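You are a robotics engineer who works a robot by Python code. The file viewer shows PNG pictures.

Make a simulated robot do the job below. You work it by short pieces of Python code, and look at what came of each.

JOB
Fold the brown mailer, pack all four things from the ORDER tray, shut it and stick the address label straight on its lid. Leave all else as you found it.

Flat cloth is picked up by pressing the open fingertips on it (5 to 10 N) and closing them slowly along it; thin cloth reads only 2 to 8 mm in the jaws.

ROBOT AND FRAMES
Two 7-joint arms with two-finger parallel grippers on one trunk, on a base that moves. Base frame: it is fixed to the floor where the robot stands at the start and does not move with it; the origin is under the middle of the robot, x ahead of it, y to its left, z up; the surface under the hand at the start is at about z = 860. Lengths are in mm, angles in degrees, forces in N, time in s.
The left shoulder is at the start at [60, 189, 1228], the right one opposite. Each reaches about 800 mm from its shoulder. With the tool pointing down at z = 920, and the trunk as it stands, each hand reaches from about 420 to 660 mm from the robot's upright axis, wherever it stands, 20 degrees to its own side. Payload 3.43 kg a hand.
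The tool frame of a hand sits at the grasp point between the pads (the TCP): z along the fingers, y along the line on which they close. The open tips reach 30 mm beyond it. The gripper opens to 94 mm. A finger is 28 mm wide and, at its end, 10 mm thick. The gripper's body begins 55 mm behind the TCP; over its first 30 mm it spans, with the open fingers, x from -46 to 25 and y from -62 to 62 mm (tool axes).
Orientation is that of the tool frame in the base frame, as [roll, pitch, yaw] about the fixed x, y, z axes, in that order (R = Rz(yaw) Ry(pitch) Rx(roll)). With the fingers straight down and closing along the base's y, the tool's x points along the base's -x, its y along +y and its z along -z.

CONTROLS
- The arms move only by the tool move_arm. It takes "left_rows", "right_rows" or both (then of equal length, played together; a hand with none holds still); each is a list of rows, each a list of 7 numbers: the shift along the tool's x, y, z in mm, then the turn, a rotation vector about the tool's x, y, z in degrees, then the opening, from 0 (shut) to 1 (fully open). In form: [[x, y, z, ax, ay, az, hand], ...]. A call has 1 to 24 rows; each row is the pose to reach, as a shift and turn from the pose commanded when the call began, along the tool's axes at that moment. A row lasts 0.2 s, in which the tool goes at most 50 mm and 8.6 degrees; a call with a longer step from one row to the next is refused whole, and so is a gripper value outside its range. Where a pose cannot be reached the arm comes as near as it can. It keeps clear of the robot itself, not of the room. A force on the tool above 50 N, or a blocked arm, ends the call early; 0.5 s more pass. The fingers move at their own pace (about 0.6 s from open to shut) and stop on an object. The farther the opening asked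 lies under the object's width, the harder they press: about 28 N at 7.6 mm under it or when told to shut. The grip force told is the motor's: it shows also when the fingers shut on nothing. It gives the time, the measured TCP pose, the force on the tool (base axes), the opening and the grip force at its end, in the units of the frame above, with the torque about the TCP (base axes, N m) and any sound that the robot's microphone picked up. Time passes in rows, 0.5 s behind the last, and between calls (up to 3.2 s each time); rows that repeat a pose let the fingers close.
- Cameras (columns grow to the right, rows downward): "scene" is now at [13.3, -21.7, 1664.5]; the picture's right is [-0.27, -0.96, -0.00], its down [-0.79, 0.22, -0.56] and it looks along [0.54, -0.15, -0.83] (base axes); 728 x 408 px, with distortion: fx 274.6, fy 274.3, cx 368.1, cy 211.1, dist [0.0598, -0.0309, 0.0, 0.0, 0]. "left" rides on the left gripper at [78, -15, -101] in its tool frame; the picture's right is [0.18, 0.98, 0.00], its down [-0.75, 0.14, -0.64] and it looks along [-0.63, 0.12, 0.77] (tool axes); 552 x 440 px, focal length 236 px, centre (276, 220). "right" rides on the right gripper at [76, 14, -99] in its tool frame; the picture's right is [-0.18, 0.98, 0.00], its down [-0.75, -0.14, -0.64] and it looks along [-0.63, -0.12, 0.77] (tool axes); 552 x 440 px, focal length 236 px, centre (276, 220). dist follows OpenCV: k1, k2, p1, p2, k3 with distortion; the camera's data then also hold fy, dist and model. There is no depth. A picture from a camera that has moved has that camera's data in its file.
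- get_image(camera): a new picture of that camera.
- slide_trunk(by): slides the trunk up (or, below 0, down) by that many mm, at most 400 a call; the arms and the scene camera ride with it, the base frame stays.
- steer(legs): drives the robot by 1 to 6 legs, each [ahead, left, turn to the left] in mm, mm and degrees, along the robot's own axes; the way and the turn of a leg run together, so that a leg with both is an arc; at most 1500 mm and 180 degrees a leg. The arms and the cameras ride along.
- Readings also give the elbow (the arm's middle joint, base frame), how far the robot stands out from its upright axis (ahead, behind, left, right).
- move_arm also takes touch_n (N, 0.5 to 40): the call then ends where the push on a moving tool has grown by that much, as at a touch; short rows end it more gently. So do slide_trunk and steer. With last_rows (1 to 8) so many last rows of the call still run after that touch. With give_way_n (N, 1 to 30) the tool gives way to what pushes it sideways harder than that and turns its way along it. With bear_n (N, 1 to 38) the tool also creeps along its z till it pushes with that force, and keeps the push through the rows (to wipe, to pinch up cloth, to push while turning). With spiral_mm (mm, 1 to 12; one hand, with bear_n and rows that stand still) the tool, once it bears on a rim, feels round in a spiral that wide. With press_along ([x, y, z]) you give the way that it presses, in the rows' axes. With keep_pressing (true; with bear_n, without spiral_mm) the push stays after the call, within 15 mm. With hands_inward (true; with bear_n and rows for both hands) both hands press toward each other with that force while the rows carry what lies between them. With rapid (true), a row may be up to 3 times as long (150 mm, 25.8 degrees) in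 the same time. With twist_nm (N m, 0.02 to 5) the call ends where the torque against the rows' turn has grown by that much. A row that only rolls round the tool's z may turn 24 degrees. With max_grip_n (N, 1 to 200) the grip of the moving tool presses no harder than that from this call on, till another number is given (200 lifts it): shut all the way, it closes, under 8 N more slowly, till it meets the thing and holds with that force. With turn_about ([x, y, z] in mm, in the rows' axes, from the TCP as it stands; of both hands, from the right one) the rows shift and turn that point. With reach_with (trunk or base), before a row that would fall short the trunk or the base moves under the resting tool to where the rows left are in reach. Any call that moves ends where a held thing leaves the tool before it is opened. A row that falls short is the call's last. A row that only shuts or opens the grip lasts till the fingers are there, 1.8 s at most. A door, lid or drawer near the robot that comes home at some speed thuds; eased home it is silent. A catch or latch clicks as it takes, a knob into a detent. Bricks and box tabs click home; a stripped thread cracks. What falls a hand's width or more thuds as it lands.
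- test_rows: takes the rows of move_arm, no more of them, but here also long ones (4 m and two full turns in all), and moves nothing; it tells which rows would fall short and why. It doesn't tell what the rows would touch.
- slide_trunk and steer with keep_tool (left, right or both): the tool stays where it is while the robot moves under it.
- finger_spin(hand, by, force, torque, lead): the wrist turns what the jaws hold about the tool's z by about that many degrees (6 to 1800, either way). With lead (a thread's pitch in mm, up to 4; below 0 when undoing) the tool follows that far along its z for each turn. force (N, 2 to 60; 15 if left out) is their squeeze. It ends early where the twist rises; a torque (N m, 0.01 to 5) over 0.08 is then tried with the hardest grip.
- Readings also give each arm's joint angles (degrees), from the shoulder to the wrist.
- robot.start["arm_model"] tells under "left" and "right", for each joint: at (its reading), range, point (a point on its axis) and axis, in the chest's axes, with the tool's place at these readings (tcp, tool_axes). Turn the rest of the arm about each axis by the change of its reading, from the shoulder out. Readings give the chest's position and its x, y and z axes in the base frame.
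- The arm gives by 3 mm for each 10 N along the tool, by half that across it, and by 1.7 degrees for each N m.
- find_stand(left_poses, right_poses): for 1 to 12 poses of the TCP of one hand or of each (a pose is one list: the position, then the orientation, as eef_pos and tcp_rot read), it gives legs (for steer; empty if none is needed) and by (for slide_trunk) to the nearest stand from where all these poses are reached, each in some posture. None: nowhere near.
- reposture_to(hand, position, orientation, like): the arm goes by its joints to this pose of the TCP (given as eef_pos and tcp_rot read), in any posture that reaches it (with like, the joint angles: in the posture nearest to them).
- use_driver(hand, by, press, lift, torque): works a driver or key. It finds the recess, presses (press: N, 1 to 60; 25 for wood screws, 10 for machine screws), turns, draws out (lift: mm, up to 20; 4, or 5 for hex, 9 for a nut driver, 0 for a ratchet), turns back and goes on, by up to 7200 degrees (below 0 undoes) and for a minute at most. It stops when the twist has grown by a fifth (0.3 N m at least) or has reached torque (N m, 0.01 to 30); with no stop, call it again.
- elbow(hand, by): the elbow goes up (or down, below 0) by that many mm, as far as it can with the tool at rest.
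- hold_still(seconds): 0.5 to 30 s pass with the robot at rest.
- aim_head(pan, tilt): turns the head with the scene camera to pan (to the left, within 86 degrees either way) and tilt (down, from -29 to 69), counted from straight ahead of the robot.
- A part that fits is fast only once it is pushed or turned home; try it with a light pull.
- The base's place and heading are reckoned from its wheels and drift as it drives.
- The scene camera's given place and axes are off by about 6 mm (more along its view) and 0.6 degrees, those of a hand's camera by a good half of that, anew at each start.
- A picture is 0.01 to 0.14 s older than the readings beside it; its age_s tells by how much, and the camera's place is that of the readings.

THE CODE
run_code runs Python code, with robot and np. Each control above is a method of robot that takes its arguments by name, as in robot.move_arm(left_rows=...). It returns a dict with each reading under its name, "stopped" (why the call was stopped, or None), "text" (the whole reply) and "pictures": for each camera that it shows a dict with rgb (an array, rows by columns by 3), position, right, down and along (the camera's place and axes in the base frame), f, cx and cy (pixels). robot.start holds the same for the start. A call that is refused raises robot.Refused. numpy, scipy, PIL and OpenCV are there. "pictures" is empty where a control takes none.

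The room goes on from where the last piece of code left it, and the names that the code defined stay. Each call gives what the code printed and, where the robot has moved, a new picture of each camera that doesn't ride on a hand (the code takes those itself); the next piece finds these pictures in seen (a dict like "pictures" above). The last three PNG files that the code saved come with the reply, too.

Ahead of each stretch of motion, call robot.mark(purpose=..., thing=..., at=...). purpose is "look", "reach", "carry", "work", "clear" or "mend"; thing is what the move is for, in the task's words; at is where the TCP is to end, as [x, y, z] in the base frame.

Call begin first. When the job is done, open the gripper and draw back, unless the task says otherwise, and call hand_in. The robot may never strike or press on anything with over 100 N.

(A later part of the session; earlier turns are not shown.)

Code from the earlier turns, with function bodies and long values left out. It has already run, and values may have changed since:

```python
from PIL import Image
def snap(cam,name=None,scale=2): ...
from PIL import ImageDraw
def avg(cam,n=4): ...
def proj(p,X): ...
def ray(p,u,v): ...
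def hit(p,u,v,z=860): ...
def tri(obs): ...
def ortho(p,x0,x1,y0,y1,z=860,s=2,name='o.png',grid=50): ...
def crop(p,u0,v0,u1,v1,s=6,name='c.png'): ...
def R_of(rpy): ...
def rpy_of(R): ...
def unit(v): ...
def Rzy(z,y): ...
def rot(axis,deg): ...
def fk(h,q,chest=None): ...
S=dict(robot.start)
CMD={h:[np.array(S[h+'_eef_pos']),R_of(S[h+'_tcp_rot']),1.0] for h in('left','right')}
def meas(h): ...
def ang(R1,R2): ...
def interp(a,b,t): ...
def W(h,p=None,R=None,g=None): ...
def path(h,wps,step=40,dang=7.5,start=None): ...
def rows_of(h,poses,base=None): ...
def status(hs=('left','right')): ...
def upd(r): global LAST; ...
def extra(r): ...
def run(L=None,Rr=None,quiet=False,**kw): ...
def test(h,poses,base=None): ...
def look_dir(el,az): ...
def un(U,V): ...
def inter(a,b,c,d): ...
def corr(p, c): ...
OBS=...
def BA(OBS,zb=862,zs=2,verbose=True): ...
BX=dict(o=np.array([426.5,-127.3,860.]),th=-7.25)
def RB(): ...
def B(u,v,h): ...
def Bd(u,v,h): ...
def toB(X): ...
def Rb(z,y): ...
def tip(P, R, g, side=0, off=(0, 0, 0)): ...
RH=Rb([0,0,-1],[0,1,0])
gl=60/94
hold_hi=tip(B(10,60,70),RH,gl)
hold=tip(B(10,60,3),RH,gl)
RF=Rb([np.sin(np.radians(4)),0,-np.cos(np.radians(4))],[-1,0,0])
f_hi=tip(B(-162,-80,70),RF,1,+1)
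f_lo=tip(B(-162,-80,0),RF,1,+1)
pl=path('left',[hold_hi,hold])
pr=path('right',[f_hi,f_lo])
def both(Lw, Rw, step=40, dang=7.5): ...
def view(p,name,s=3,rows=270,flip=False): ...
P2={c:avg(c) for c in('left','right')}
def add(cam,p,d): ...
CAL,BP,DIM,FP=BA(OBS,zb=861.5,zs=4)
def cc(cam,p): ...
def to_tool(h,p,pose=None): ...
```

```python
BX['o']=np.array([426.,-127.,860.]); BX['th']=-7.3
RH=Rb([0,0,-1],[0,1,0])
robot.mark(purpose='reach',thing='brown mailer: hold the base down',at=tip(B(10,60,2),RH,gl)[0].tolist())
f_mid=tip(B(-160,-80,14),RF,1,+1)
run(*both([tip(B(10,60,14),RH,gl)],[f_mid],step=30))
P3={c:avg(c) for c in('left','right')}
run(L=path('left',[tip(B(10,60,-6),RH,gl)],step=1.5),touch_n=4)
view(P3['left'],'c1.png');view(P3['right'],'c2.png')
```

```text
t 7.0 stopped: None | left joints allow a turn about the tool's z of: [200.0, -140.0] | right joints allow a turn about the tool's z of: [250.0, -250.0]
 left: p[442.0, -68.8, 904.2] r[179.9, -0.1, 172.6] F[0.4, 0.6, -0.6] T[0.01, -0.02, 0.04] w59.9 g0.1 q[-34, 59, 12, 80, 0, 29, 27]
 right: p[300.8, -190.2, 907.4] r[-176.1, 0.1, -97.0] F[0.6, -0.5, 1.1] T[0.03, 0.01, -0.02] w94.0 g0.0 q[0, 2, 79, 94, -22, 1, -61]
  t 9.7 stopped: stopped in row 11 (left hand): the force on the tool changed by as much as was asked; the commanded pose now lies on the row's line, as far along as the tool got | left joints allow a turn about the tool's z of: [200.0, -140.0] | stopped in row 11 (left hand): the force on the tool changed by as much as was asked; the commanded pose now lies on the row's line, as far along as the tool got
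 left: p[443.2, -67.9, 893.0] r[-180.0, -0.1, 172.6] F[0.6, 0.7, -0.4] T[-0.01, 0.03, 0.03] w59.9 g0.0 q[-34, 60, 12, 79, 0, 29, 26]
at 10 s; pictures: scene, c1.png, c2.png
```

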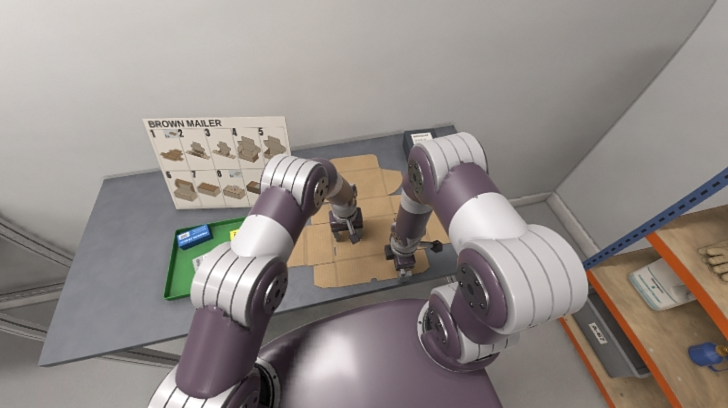

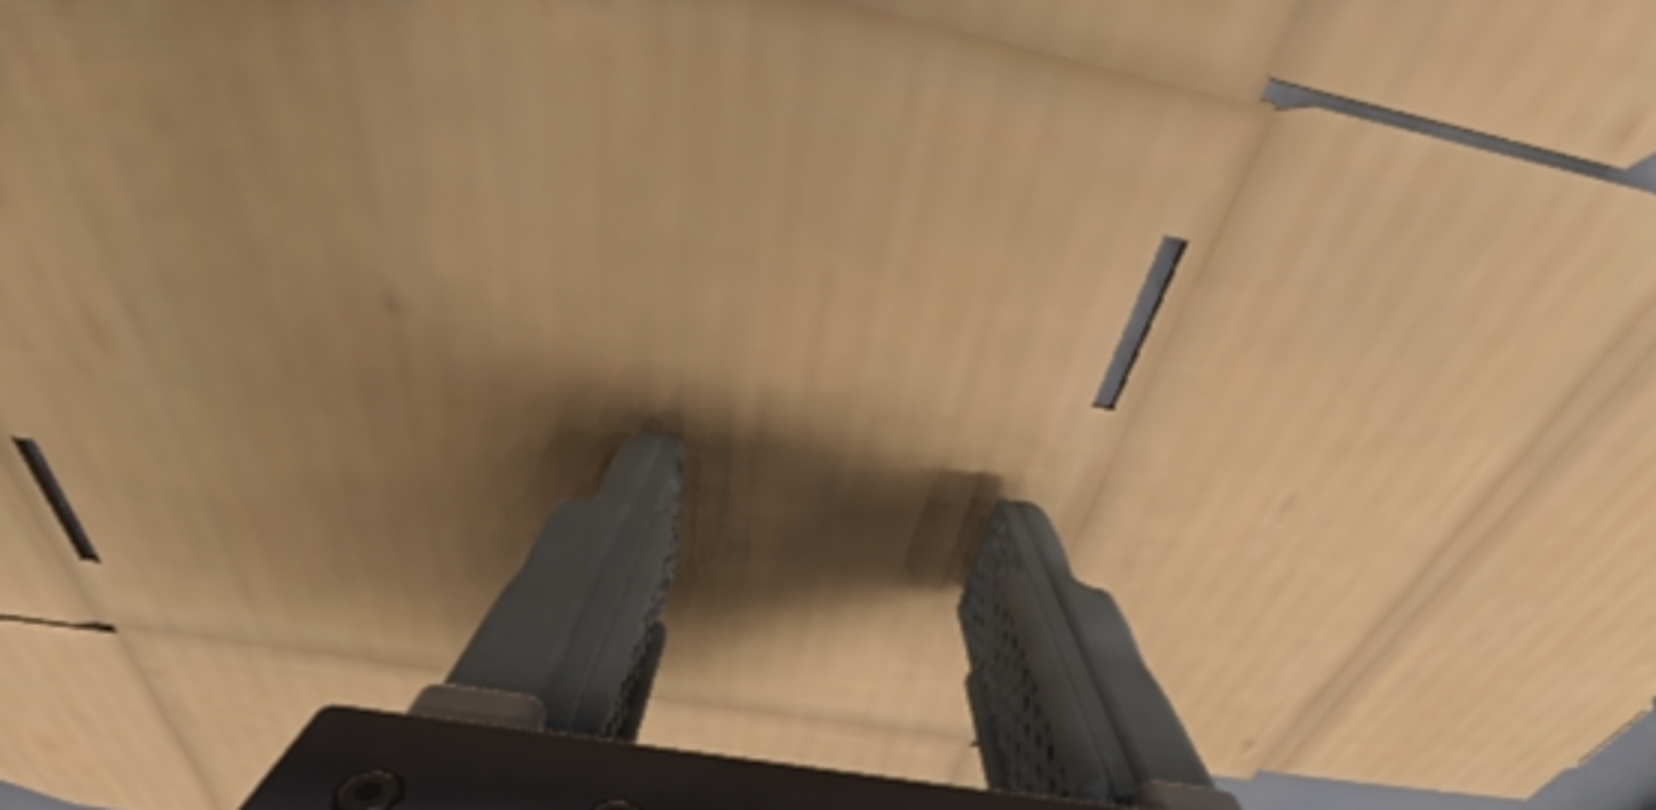

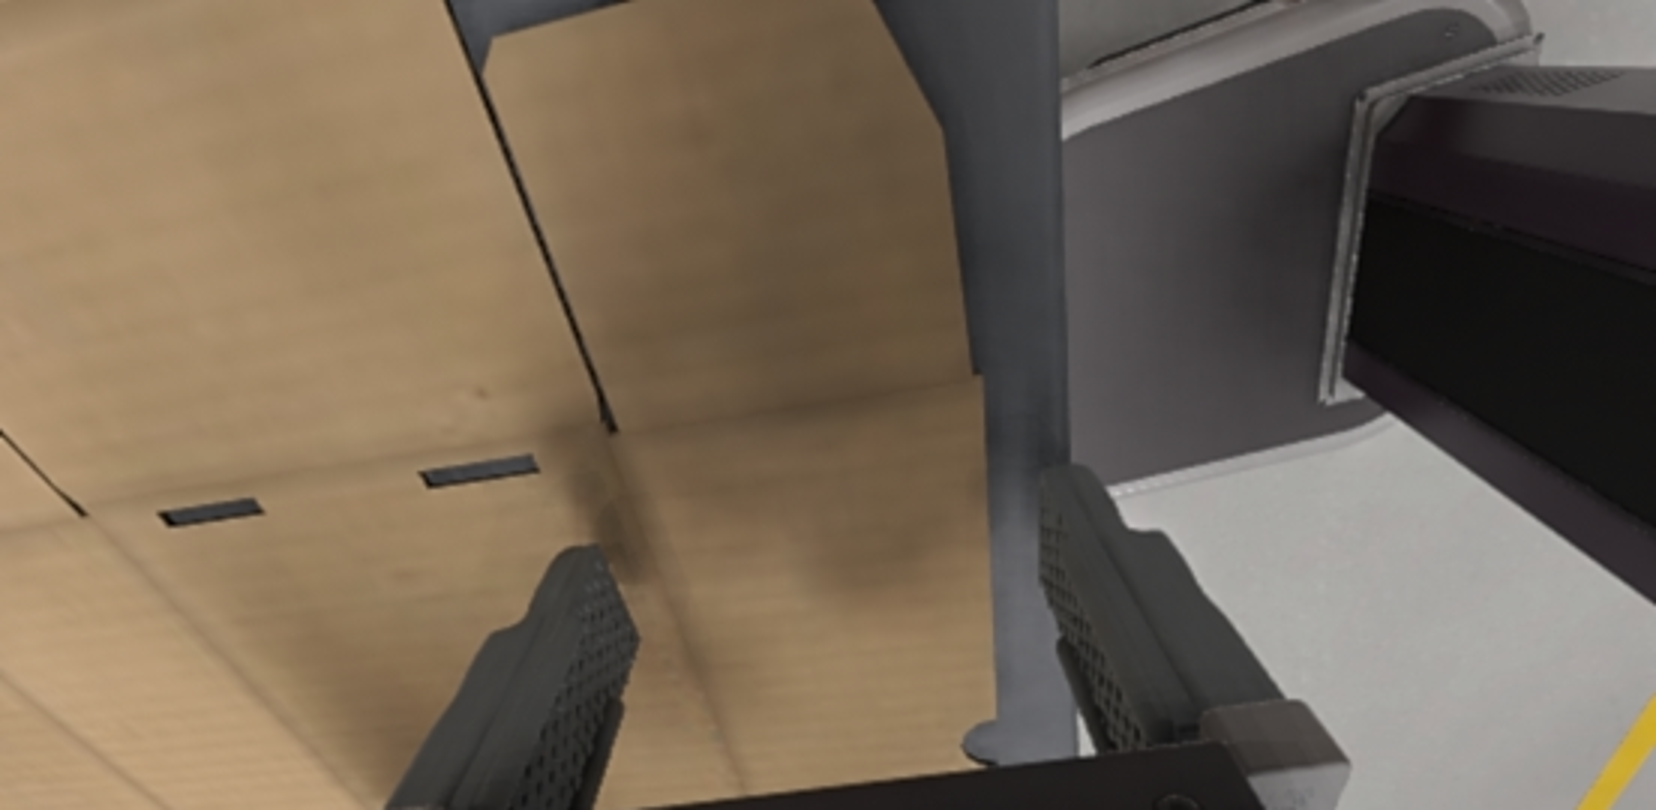

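```python
robot.mark(purpose='work',thing='brown mailer: hold the base down',at=CMD['left'][0].tolist())
run(L=[W('left')]*4,bear_n=20,keep_pressing=True)
robot.mark(purpose='reach',thing='brown mailer: edge of the front wall',at=tip(B(-160,-80,0),RF,1,+1)[0].tolist())
run(Rr=path('right',[tip(B(-160,-80,5),RF,1,+1)],step=5)+path('right',[tip(B(-160,-80,-4),RF,1,+1)],step=.8,start=tip(B(-160,-80,5),RF,1,+1)),touch_n=2.5)
status()
def tipB(h,side=0):
    P,R=meas(h); return toB(P+R@np.array([0,side*S[h+'_gripper_width']/2,30]))
print(tipB('right',1),tipB('left'))
P4={c:avg(c) for c in('left','right')}
view(P4['left'],'c1.png');view(P4['right'],'c2.png')
```

```text
t 10.7 stopped: None | left joints allow a turn about the tool's z of: [200.0, -140.0]
 left: p[443.3, -67.9, 892.7] r[-180.0, 0.0, 172.5] F[-3.1, 2.1, 19.7] T[0.03, 0.08, -0.03] w60.0 g0.0 q[-34, 61, 12, 78, 0, 29, 26]
  t 13.2 stopped: stopped in row 10 (right hand): the force on the tool changed by as much as was asked; the commanded pose now lies on the row's line, as far along as the tool got | right joints allow a turn about the tool's z of: [250.0, -250.0] | stopped in row 10 (right hand): the force on the tool changed by as much as was asked; the commanded pose now lies on the row's line, as far along as the tool got
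 right: p[299.7, -189.3, 893.9] r[-175.9, 0.1, -97.0] F[0.7, 0.5, 0.6] T[0.01, 0.05, 0.02] w94.0 g0.1 q[0, 2, 83, 90, -22, 1, -61]
 left: p[443.3, -67.9, 892.7] r[-180.0, 0.0, 172.5] F[-4.2, 2.0, 18.5] T[0.04, 0.12, -0.02] w60.0 g0.1 q[-34, 61, 12, 78, 0, 29, 26]
 right: p[299.7, -189.3, 893.9] r[-175.9, 0.1, -97.0] F[0.7, 0.5, 0.6] T[0.01, 0.05, 0.02] w94.0 g0.1 q[0, 2, 83, 90, -22, 1, -61]
[-162.0946274   -78.01942358    0.61644732] [ 9.65025549 60.81917929  2.7       ]
at 13 s; pictures: scene, c1.png, c2.png
```

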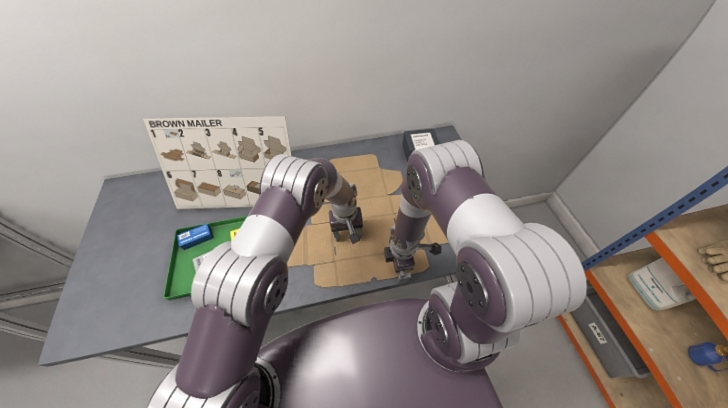

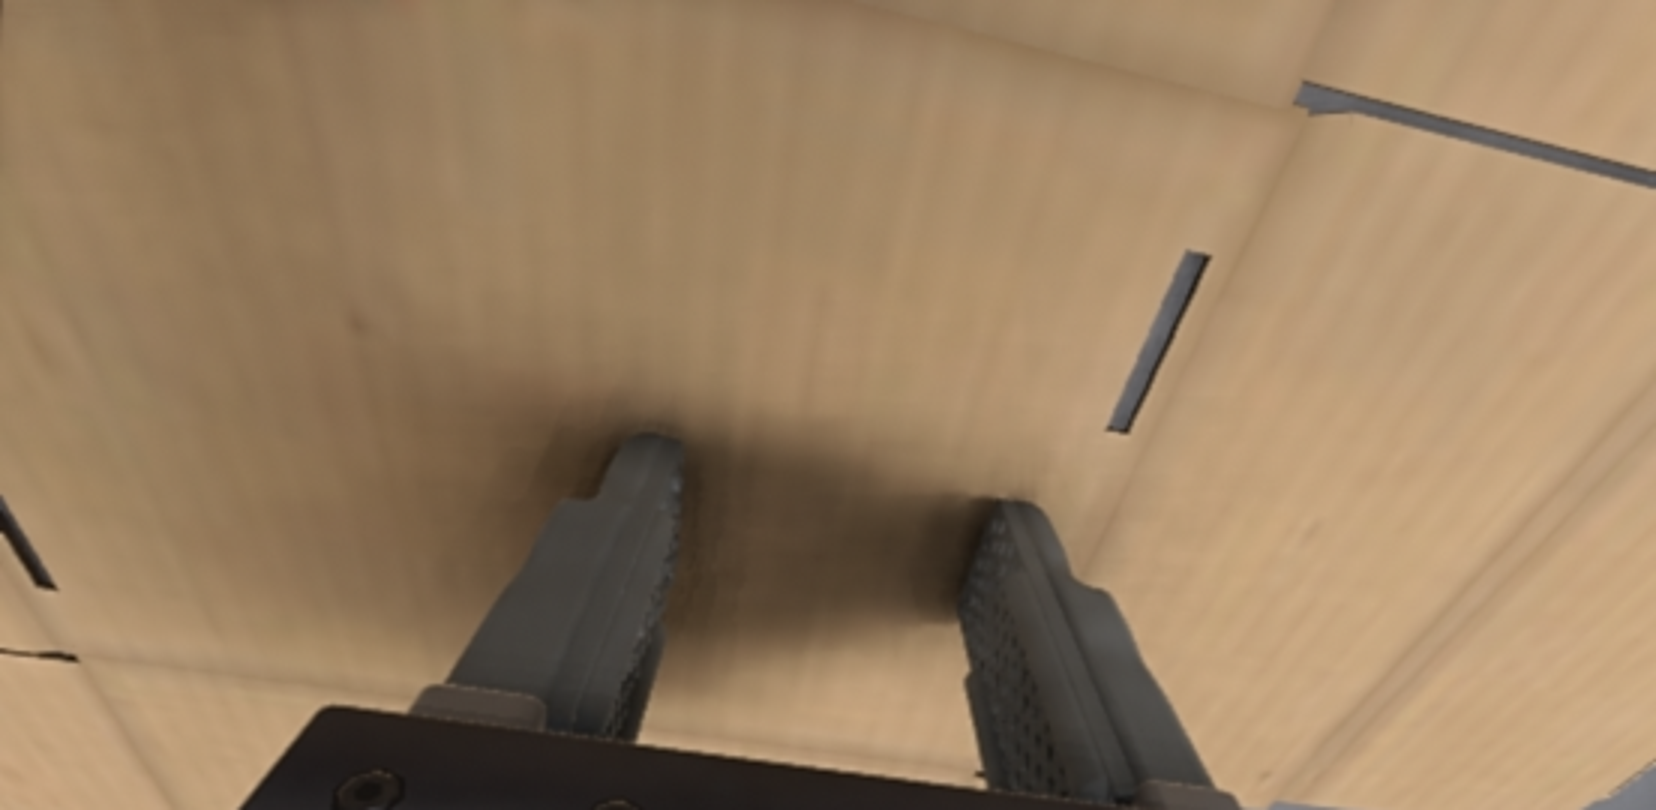

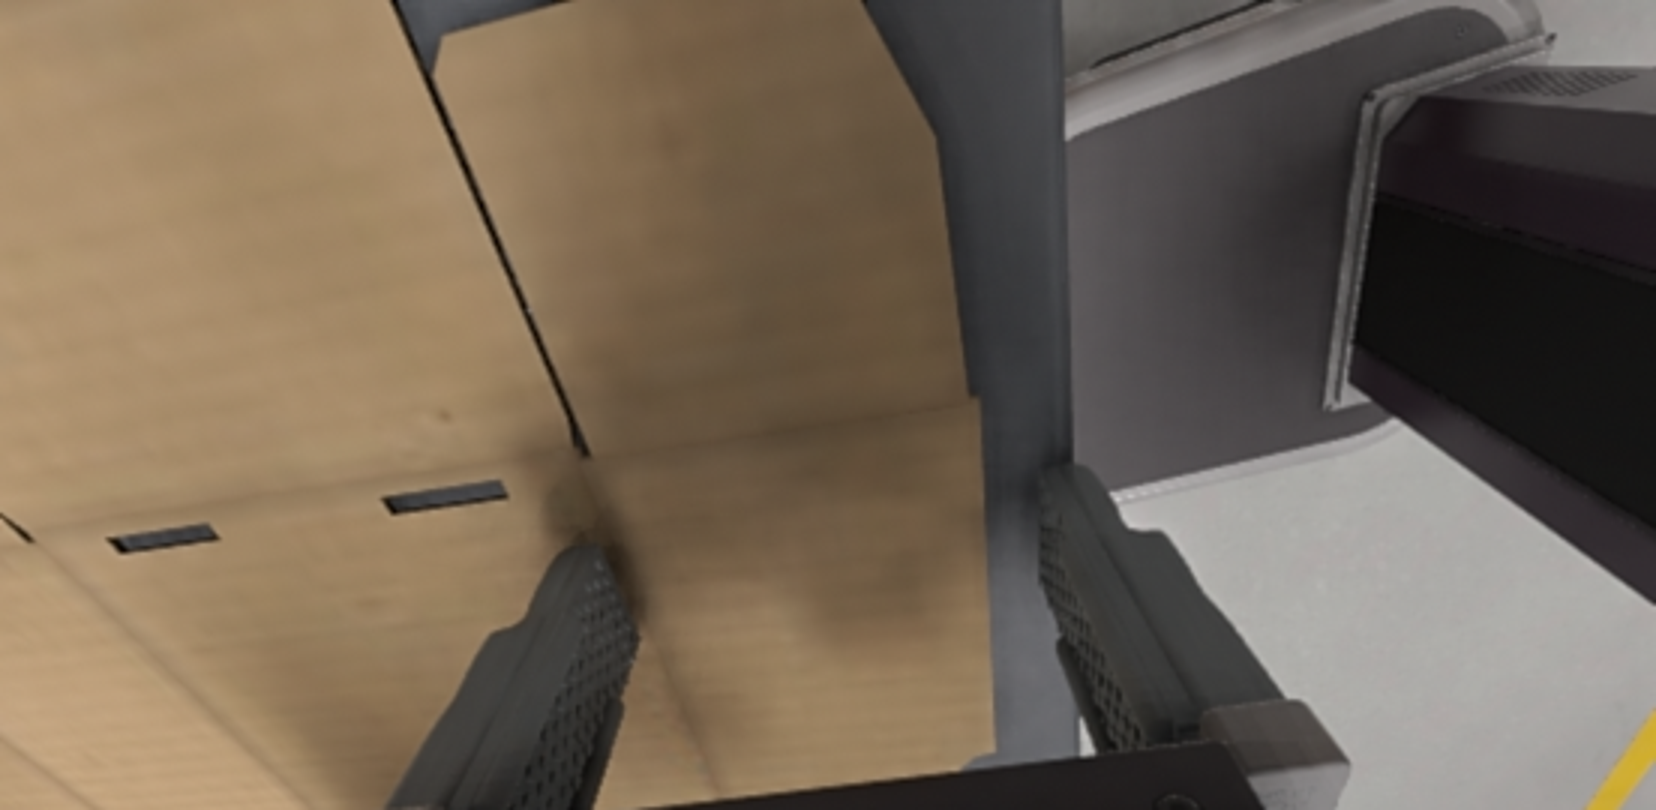

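```python
add('left',P3['left'],{'slotRB_f':(23,438),'slotRB_b':(90,560),'slotLF_f':(1176,238),'slotLF_b':(1103,407),'Lout_b':(1253,778),'Lin_b':(1528,798)})
add('right',P3['right'],{'slotRF_f':(535,462),'slotRF_b':(423,479),'slotRB_f':(259,506),'slotRB_b':(164,519),'F_R':(983,376),'earRF1':(942,128),'notchR':(997,719)})
add('left',P4['left'],{'slotLF_f':(1198,253),'slotLF_b':(1117,432),'slotRB_b':(46,588)})
add('right',P4['right'],{'slotRF_f':(504,488),'slotRF_b':(387,506),'slotRB_f':(214,531),'slotRB_b':(113,545),'F_R':(980,397),'earRF1':(937,134),'notchR':(995,752)})
CAL,BP,DIM,FP=BA(OBS,zb=862.3,zs=.3)
for h in('left','right'):
    p=cc(h,P4[h]); P,R=meas(h); w=S[h+'_gripper_width']/2
    print(h,to_tool(h,p)[0].round(1),[((proj(p,P+R@np.array([x,s*w,30]))+.33)*3).round() for s in(-1,1) for x in(14,-14)])
def rel(h,du=0,dv=0,dh=0,R=None,g=None): return W(h,CMD[h][0]+Bd(du,dv,dh),R,g)
robot.mark(purpose='work',thing='brown mailer: fold the front wall up',at=B(-20,-80,100).tolist())
a=rel('right',2,0,-0.8); b=rel('right',16,0,-0.8)
run(Rr=path('right',[a,b],step=1.0),touch_n=4)
print(tipB('right',1)); status(['left'])
P5=avg('right'); view(P5,'c2.png')
```

```text
cams [[ 0.18  3.31  7.24  0.54 -0.12 -0.06]
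 [ 1.99 -0.82 -9.63  0.27  0.02 -0.03]
 [ 0.14  9.46 -5.9  -0.64 -0.16  0.85]]
pose [ 426.78 -125.9    -7.27  862.43] sd [0.53 0.77 0.18 0.34]
{'s1': np.float64(52.1), 's0': np.float64(23.1), 'sv': np.float64(106.7), 'inu': np.float64(65.0), 'inv': np.float64(283.2), 'ou': np.float64(72.5), 'ov': np.float64(196.3), 'fu': np.float64(153.4), 'fv': np.float64(110.2), 'nv': np.float64(10.7), 'e1u': np.float64(148.8), 'e1v': np.float64(152.2), 'e2u': np.float64(135.4), 'ev': np.float64(176.8), 'e0u': np.float64(76.8), 'lu': np.float64(154.4), 'lv': np.float64(104.1)}
{'blue1': array([588.8, 450. , 889.1]), 'blue2': array([604.3, 361.3, 891.9]), 'blue3': array([556.8, 345.9, 899.3]), 'blue4': array([544.5, 441.6, 888.9]), 'card': array([613.3,  68.2, 865. ]), 'cardTR': array([ 761.4,   32.2, 1122. ])}
rms 0.605342158492146
left Lout_f [ 1.  -0.2]
right earLF1 [-1.5 -0.6]
left earLB1 [1.4 0.5]
right earLB2 [-1.1 -0.3]
left lid_L [-1.2 -0.6]
scene Rin_f [ 0.4 -1. ]
scene earLF1 [2.6 0.3]
scene earRF1 [-1.8 -0.4]
scene lid_R [-1.5  0.4]
left slotRF_b [2.3 1.2]
left slotRB_f [1.3 1. ]
left slotRB_b [1.3 0.5]
left slotLF_f [-0.1  1.5]
left Lout_f [-0.9  1.3]
left earRB2 [1.5 0.1]
right notchL [0.8 1.4]
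left slotRB_f [-1.5 -1. ]
left slotRB_b [-1.3 -1. ]
left slotLF_f [-0.2 -1.5]
left slotLF_b [ 0.2 -1.8]
right notchR [-0.  1.]
right slotRF_b [-0.2 -1. ]
right F_R [-1.9 -0.2]
right earRF1 [-2.4 -0.6]
left [ 71.7 -14.4 -98. ] [array([692., 450.]), array([684., 575.]), array([997., 504.]), array([955., 617.])]
right [  82.7   18.9 -107.4] [array([592., 543.]), array([637., 641.]), array([1024.,  469.]), array([1025.,  581.])]
  t 14.8 stopped: stopped in row 5 (right hand): the force on the tool changed by as much as was asked; the commanded pose now lies on the row's line, as far along as the tool got | right joints allow a turn about the tool's z of: [250.0, -250.0] | stopped in row 5 (right hand): the force on the tool changed by as much as was asked; the commanded pose now lies on the row's line, as far along as the tool got
 right: p[303.1, -190.6, 893.6] r[-175.9, 0.1, -97.1] F[1.8, -0.1, 1.8] T[0.0, 0.03, 0.01] w93.4 g0.0 q[0, 3, 82, 90, -22, 1, -61]
[-158.25801105  -78.79778297    0.33789652]
 left: p[443.3, -67.9, 892.7] r[-180.0, 0.0, 172.5] F[-3.5, 1.7, 21.5] T[0.06, 0.13, -0.02] w60.0 g0.0 q[-34, 61, 12, 78, 0, 29, 26]
at 15 s; pictures: scene, c2.png
```

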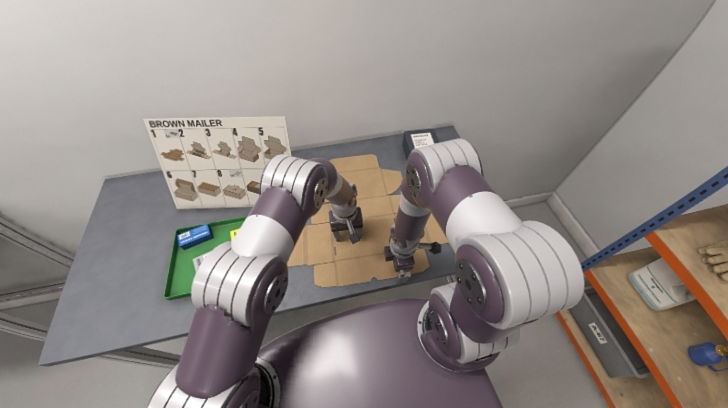

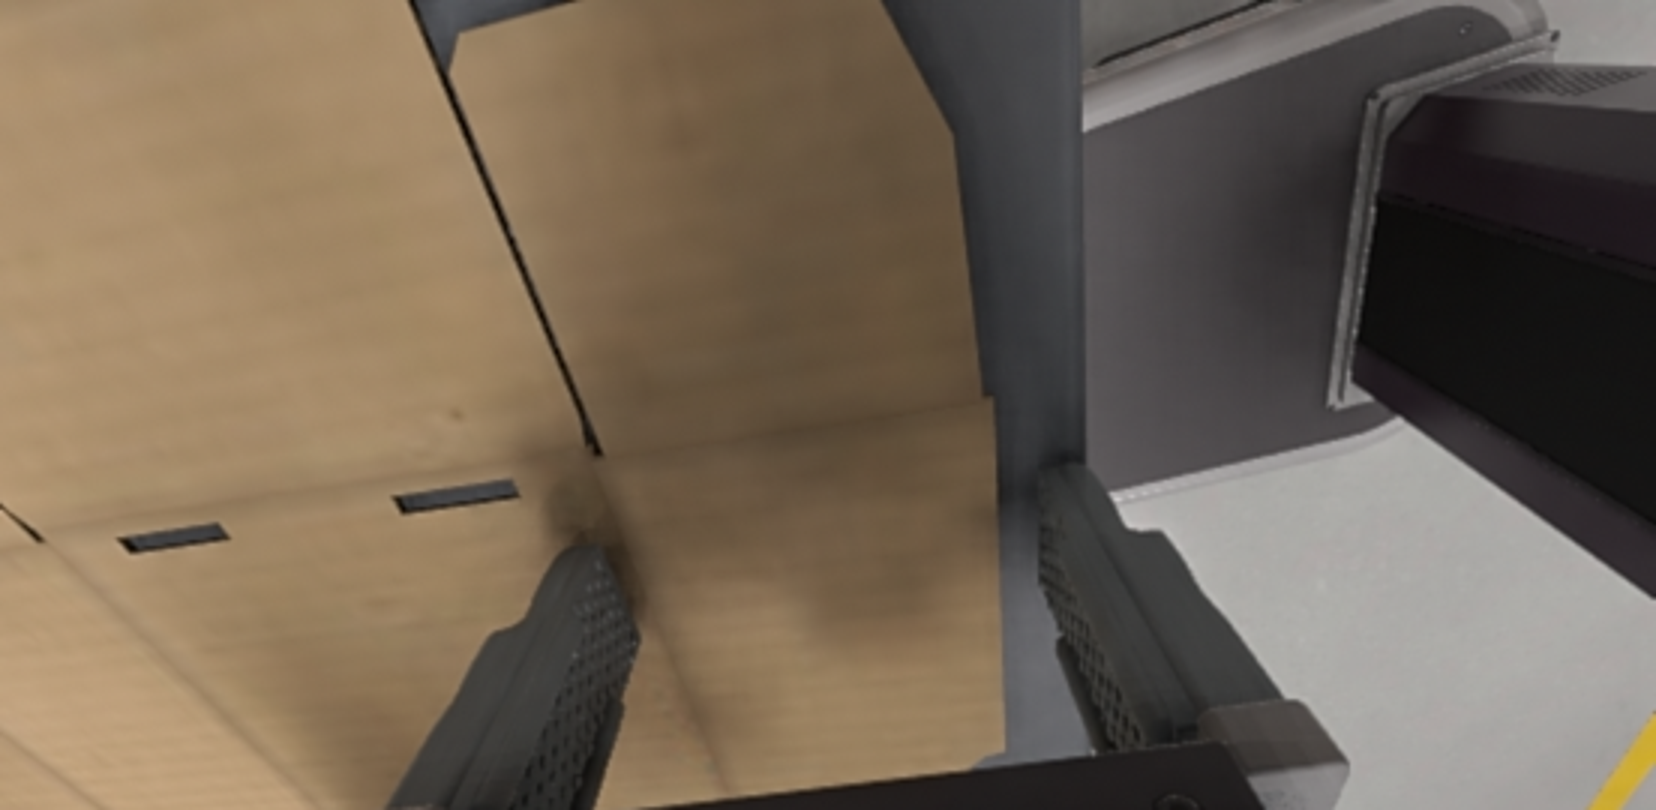

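```python
a=rel('right',1,0,0.7); b=rel('right',14,0,0.7)
run(Rr=path('right',[a,b],step=1.0),touch_n=4)
print(tipB('right',1)); status(['left'])
P5=avg('right'); view(P5,'c2.png')
```

```text
t 18.1 stopped: stopped in row 14 (right hand): the force on the tool changed by as much as was asked; the commanded pose now lies on the row's line, as far along as the tool got | right joints allow a turn about the tool's z of: [250.0, -250.0] | stopped in row 14 (right hand): the force on the tool changed by as much as was asked; the commanded pose now lies on the row's line, as far along as the tool got
 right: p[309.6, -192.0, 894.9] r[-176.1, 0.1, -97.1] F[-1.5, 0.5, -0.1] T[0.0, 0.07, -0.06] w93.9 g0.1 q[0, 7, 78, 90, -22, 1, -61]
[-151.99806059  -79.36203161    1.77620419]
 left: p[443.3, -67.9, 892.7] r[180.0, 0.1, 172.6] F[-3.0, 1.4, 19.8] T[0.05, 0.13, 0.0] w60.0 g0.1 q[-34, 61, 12, 78, 0, 29, 26]
at 18 s; pictures: scene, c2.png
```

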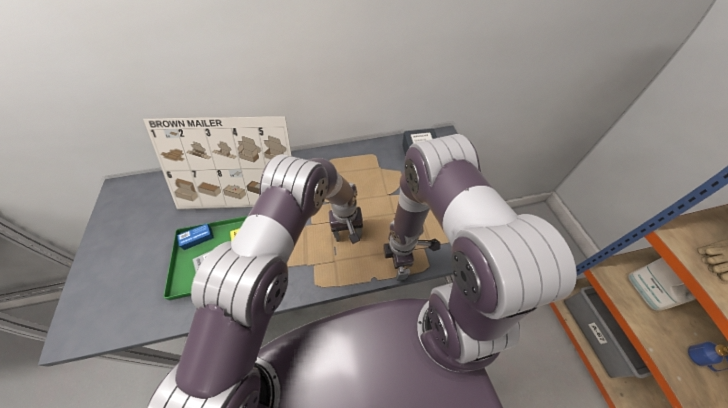

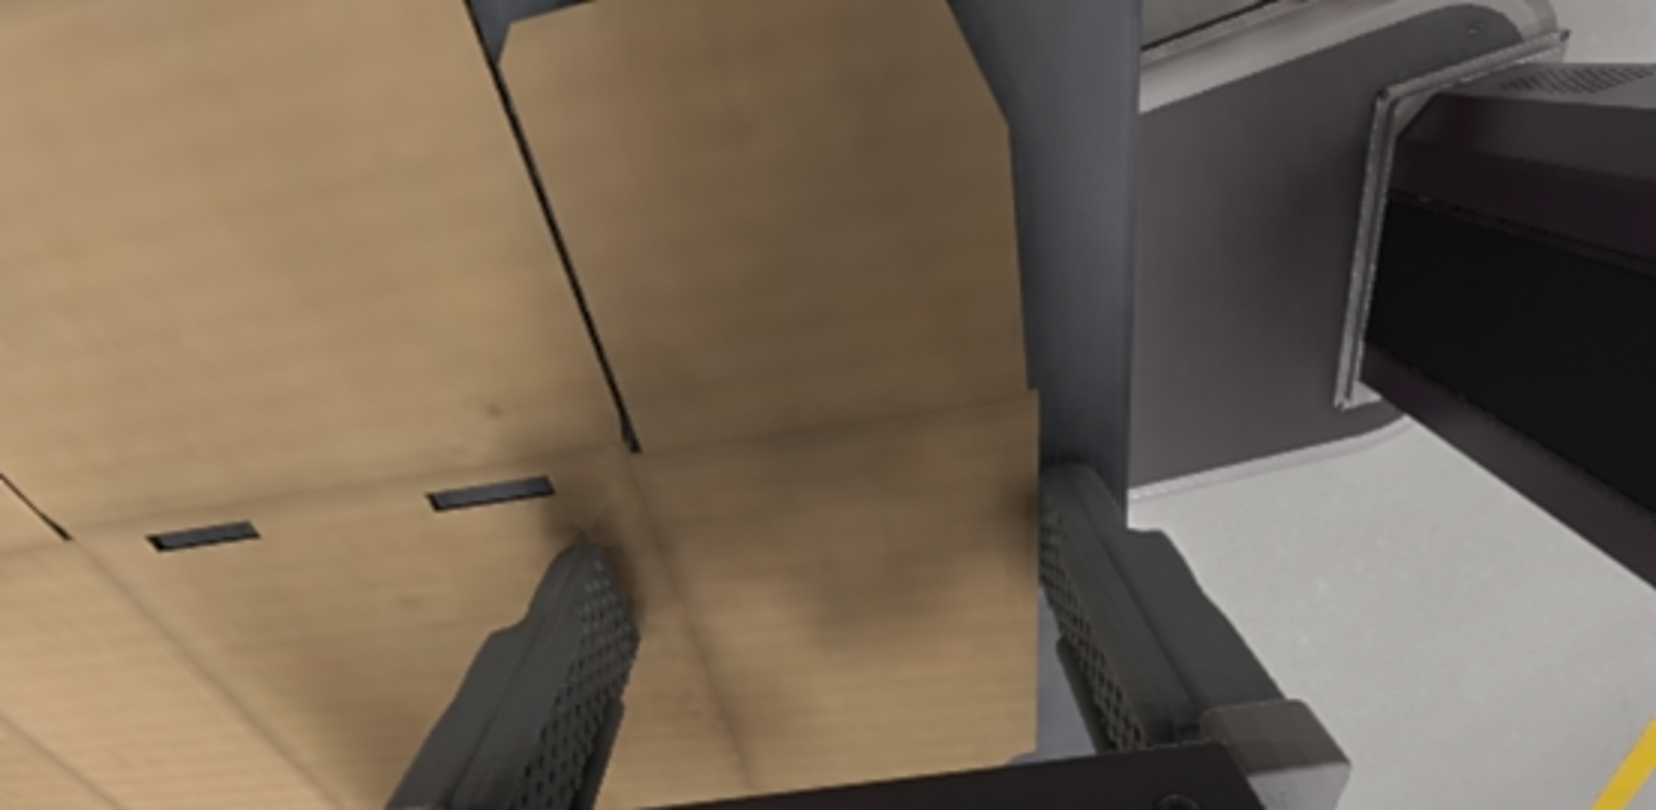

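```python
p0=CMD['right'][0].copy(); Rr0=CMD['right'][1].copy()
def arcF(a,pre): return [p0+Bd(pre+81*(1-np.cos(np.radians(a))),0,-0.8+81*np.sin(np.radians(a))),Rr0,1.0]
ps=[[p0+Bd(0,0,-0.8),Rr0,1.0],arcF(0,1.5),arcF(0,3),arcF(0,3.5),arcF(0,3.5)]
run(Rr=ps); print(tipB('right',1))
if -S['right_contact_force'][0]>2.5:
    run(Rr=[arcF(a,3.5) for a in (1,2.5,4.5,7,10,13,16,19)]); print(tipB('right',1))
status(['left'])
P5=avg('right'); view(P5,'c2.png')
```

```text
t 19.2 stopped: None | right joints allow a turn about the tool's z of: [250.0, -250.0]
 right: p[311.5, -191.9, 893.2] r[-176.5, 0.1, -97.0] F[-4.3, 1.0, 2.3] T[-0.02, 0.25, 0.03] w93.9 g0.2 q[0, 8, 77, 91, -22, 1, -62]
[-150.35607574  -79.10136364    0.38977709]
  t 21.1 stopped: None | right joints allow a turn about the tool's z of: [250.0, -250.0]
 right: p[318.7, -193.1, 919.5] r[-175.9, 0.1, -97.1] F[-0.9, 0.7, 0.0] T[0.02, 0.02, -0.01] w93.9 g0.1 q[0, 9, 67, 99, -21, 1, -62]
[-142.71615501  -79.29615042   26.22002219]
 left: p[443.1, -68.2, 893.1] r[179.9, 0.1, 172.8] F[-2.5, 1.6, 21.2] T[0.02, 0.09, 0.1] w60.0 g0.1 q[-34, 61, 12, 78, 0, 29, 26]
at 21 s; pictures: scene, c2.png
```

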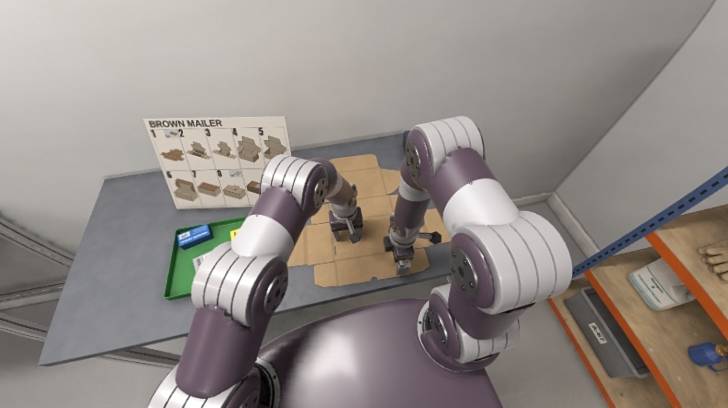

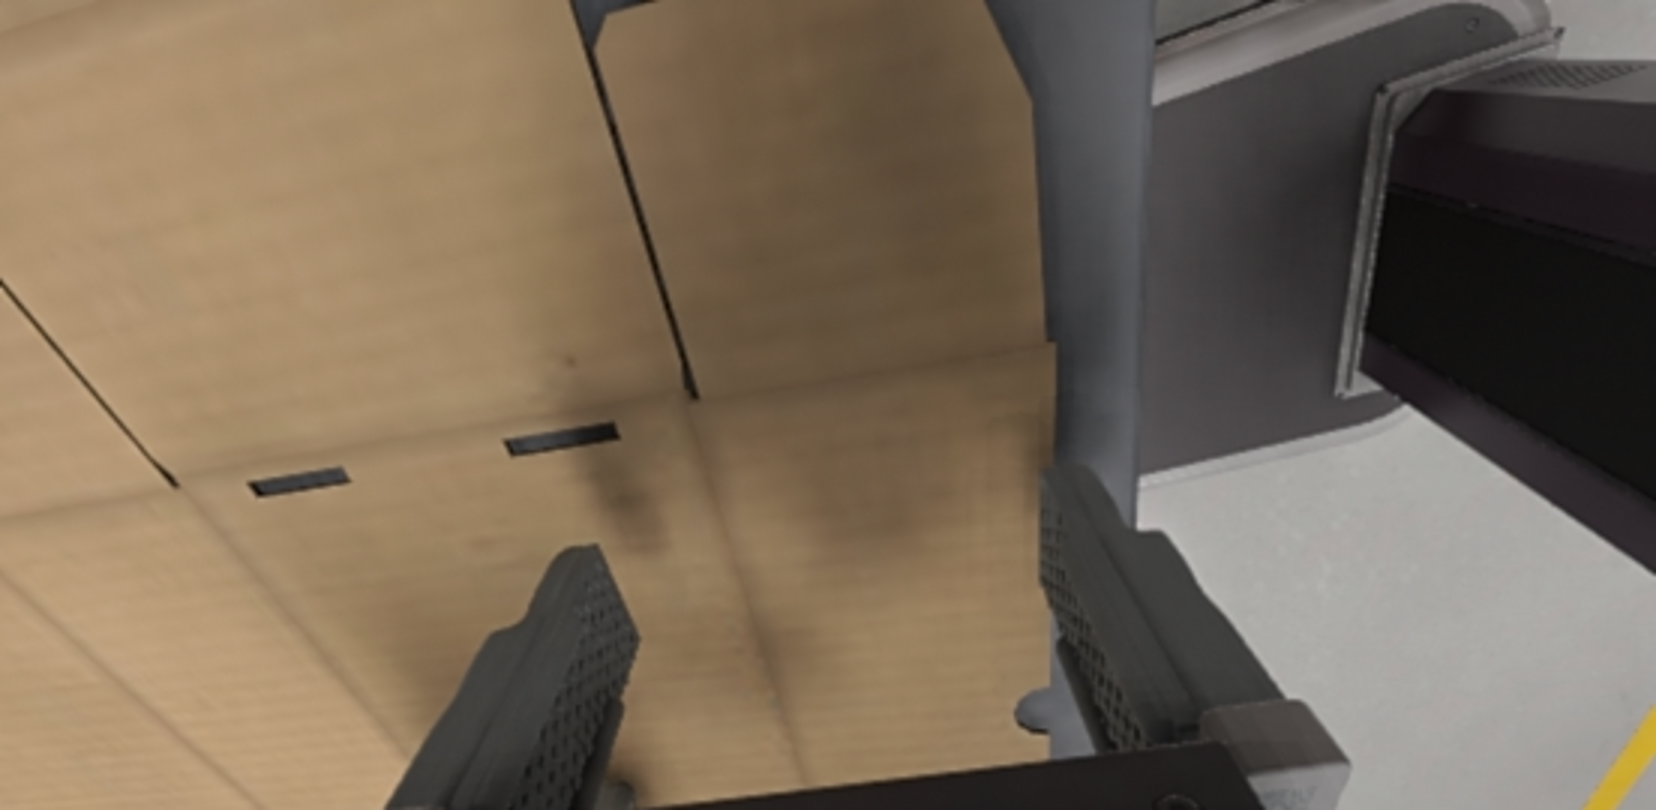

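```python
PLx=avg('left')
a=P4['left']['rgb'].astype(int); b=PLx['rgb'].astype(int)
d=np.clip(128+4*(a-b),0,255).astype(np.uint8)
Image.fromarray(d[:270]).resize((1656,810)).save('c1.png')
crop(PLx,170,110,400,260,s=7,name='c2.png')
p=cc('right',P5)
for k,(a,b) in {'F_R':(1056,343),'notchR':(1050,689),'slotRF_f':(616,431),'slotRB_b':(254,489)}.items(): print(k,toB(hit(p,a/3-.33,b/3-.33,862.4)).round(1))
p=cc('right',P4['right'])
for k,(a,b) in {'slotRF_f':(504,488),'slotRB_b':(113,545),'F_R':(980,397),'notchR':(995,752)}.items(): print(k,toB(hit(p,a/3-.33,b/3-.33,862.4)).round(1))
crop(P5,320,130,420,260,s=8,name='c3.png')
```

```text
F_R [-150.8 -108.9    2.4]
notchR [-151.3   -7.9    2.4]
slotRF_f [ -48.4 -105.     2.4]
slotRB_b [  55.2 -104.7    2.4]
slotRF_f [ -51.3 -104.9    2.4]
slotRB_b [  53.7 -105.1    2.4]
F_R [-153.8 -108.8    2.4]
notchR [-153.5   -8.6    2.4]
at 21 s; pictures: c1.png, c2.png, c3.png
```

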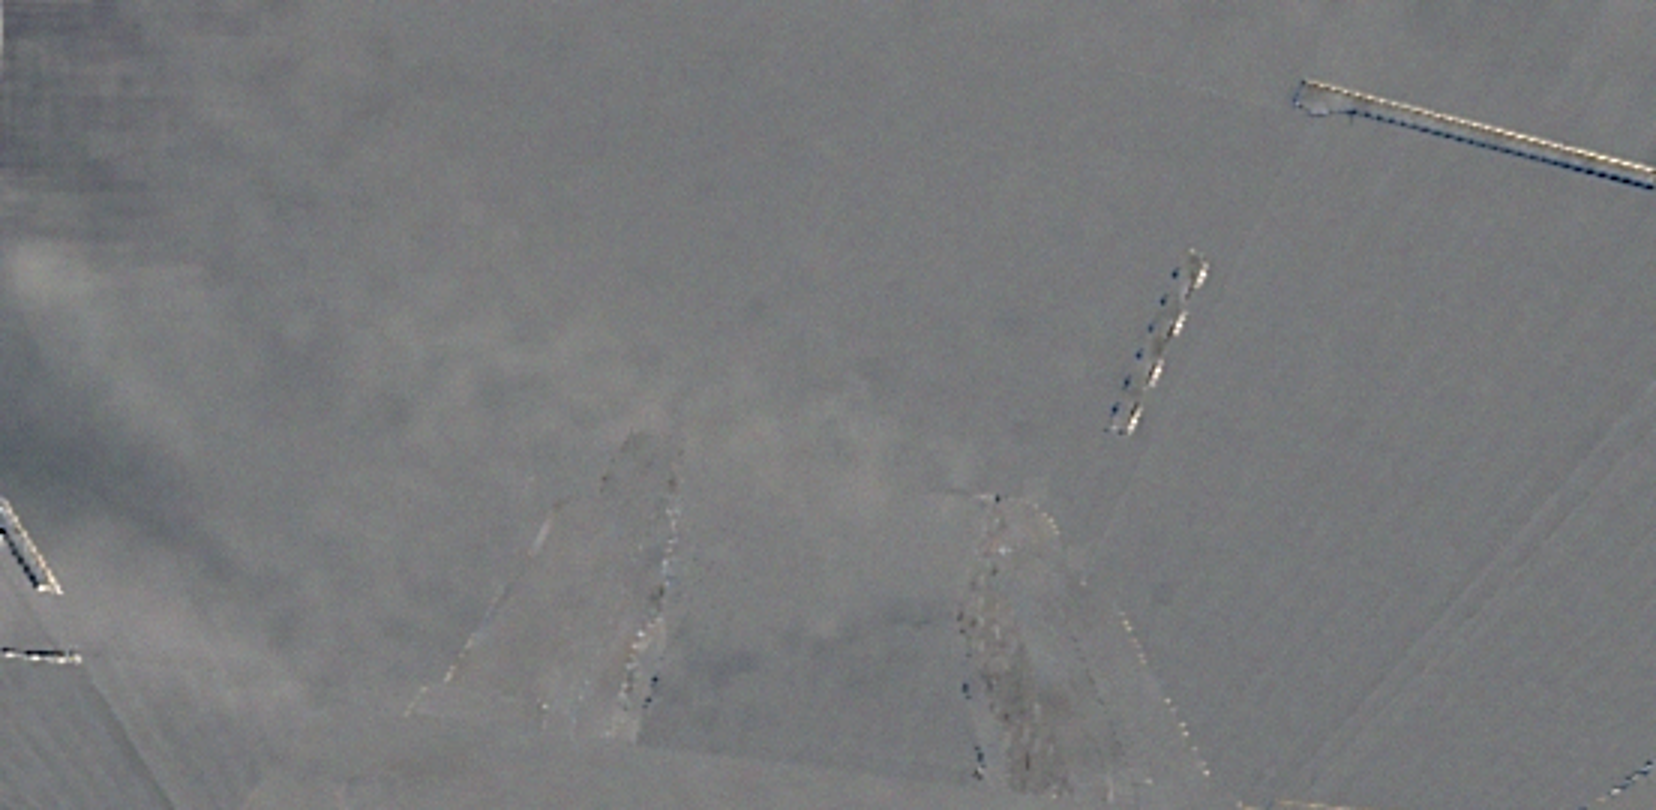

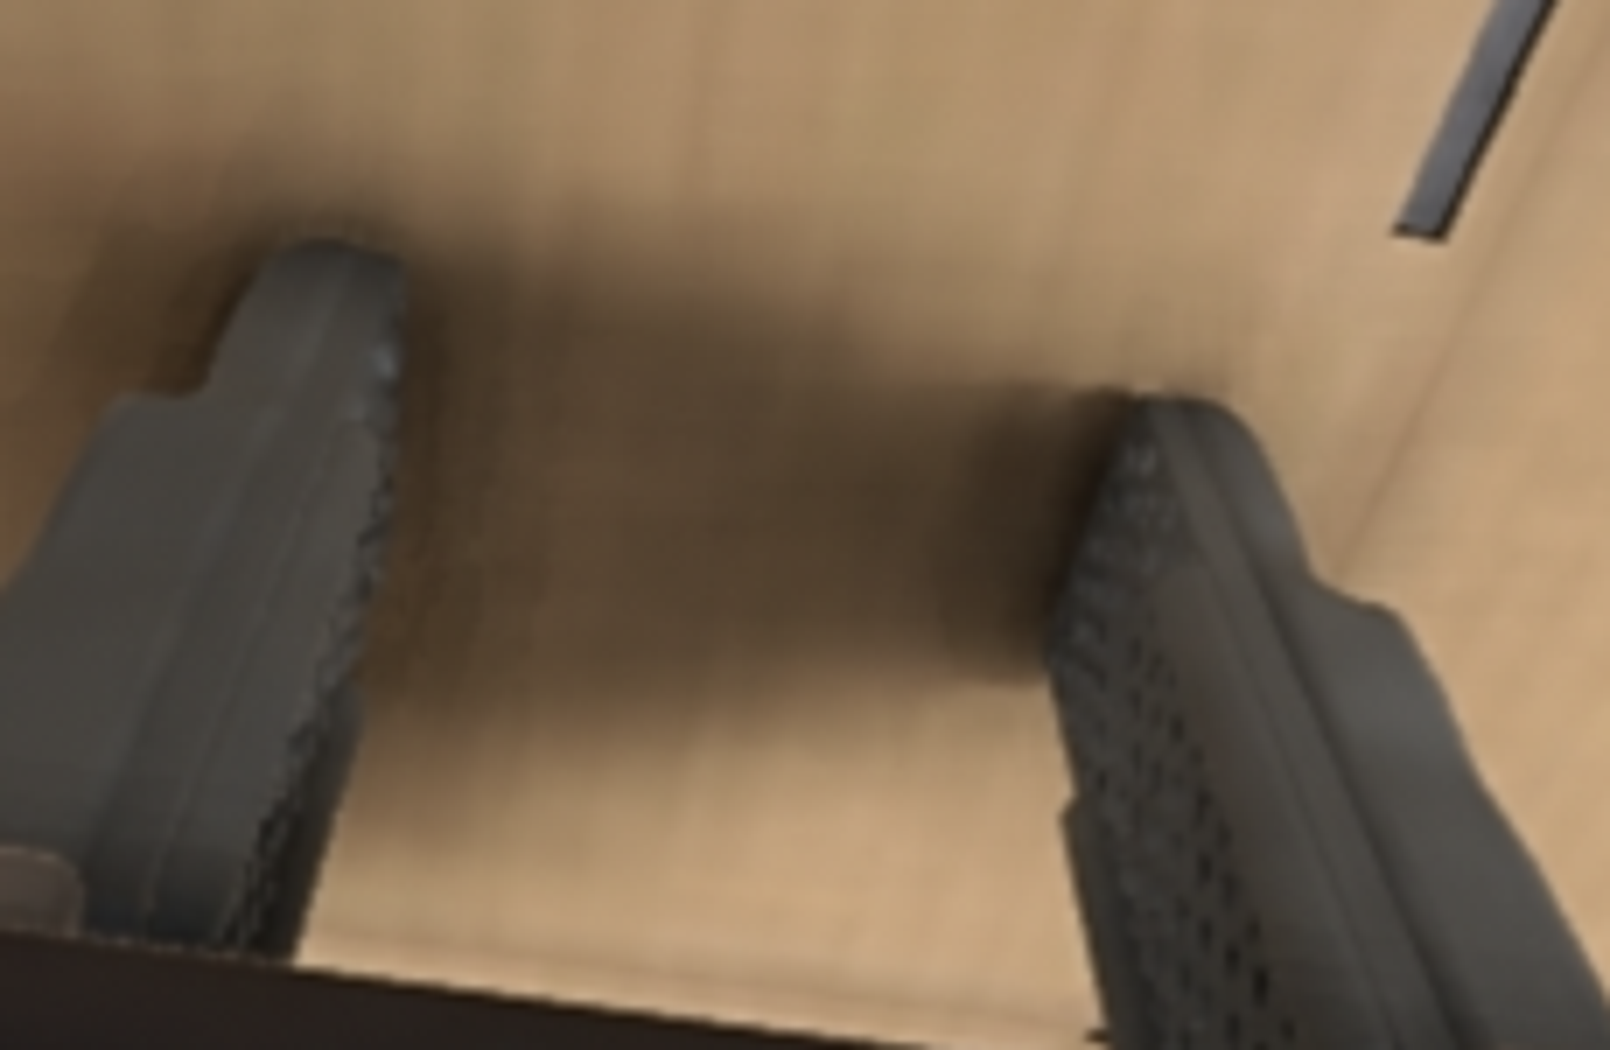

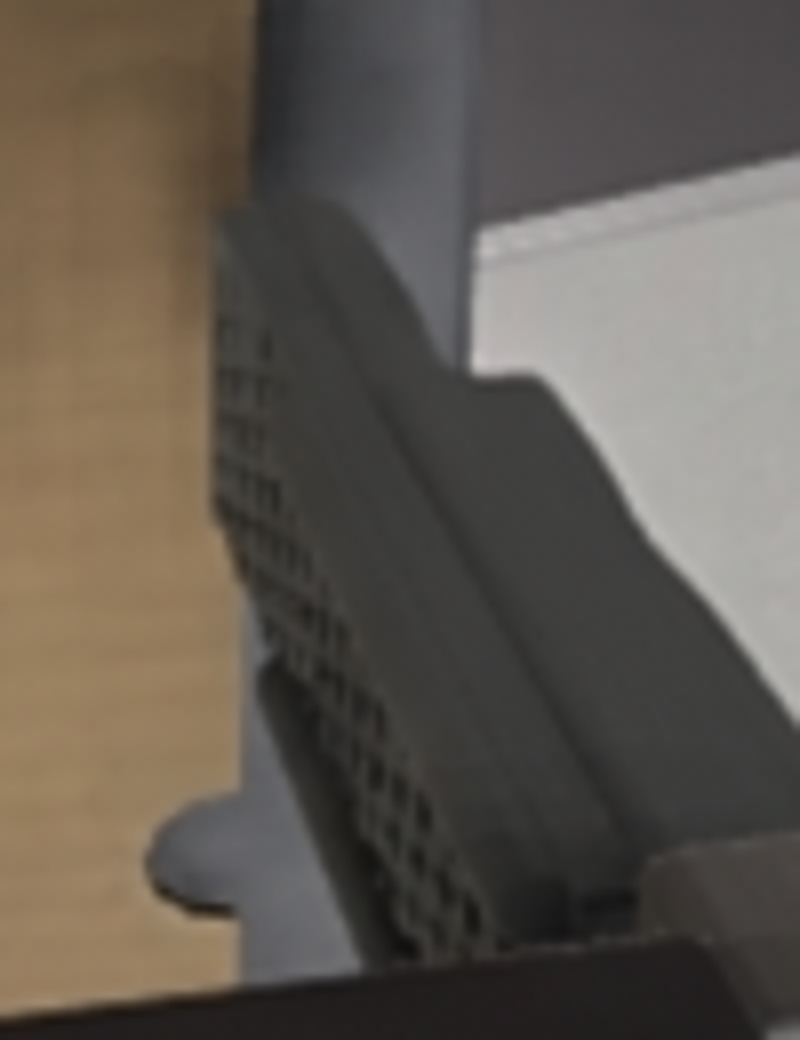

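```python
robot.mark(purpose='mend',thing='brown mailer: new start on the front wall edge',at=tip(B(-152,-38,0),RF,1,+1)[0].tolist())
run(L=[W('left')]*3,bear_n=35,keep_pressing=True)
ps=path('right',[tip(B(-155,-50,12),RF,1,+1),tip(B(-155,-38,3),RF,1,+1)],step=15)+[tip(B(-155,-38,1),RF,1,+1),tip(B(-154.5,-38,0.2),RF,1,+1)]
run(Rr=ps); print(tipB('right',1))
run(Rr=[tip(B(u,-38,0.0),RF,1,+1) for u in(-152,-149.5,-147,-145,-144)]); print(tipB('right',1)); status(['left'])
P5=avg('right'); view(P5,'c2.png')
```

```text
t 21.8 stopped: None | left joints allow a turn about the tool's z of: [200.0, -140.0]
 left: p[443.0, -68.2, 893.0] r[179.9, 0.2, 172.8] F[-3.9, 3.2, 35.0] T[0.13, 0.21, 0.08] w60.0 g0.1 q[-34, 61, 12, 78, 0, 29, 27]
  t 23.2 stopped: None | right joints allow a turn about the tool's z of: [240.0, -260.0]
 right: p[313.0, -149.5, 893.7] r[-176.1, 0.0, -97.1] F[1.4, -1.9, 8.6] T[-0.03, 0.4, 0.01] w93.7 g0.2 q[-10, 6, 80, 87, -19, 3, -54]
[-153.92589573  -36.83196151    0.58295527]
  t 24.4 stopped: None | right joints allow a turn about the tool's z of: [240.0, -260.0]
 right: p[316.4, -149.6, 892.3] r[-176.9, 0.0, -97.3] F[-6.9, 2.6, 7.1] T[0.17, 0.66, -0.07] w93.9 g0.6 q[-9, 12, 74, 90, -17, 3, -57]
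[-151.09890304  -36.34309551   -0.19510038]
 left: p[443.0, -68.2, 893.0] r[-179.9, 0.3, 172.9] F[-0.5, 1.6, 34.2] T[0.15, 0.2, 0.1] w60.0 g0.1 q[-34, 61, 12, 78, 0, 29, 27]
at 24 s; pictures: scene, c2.png
```

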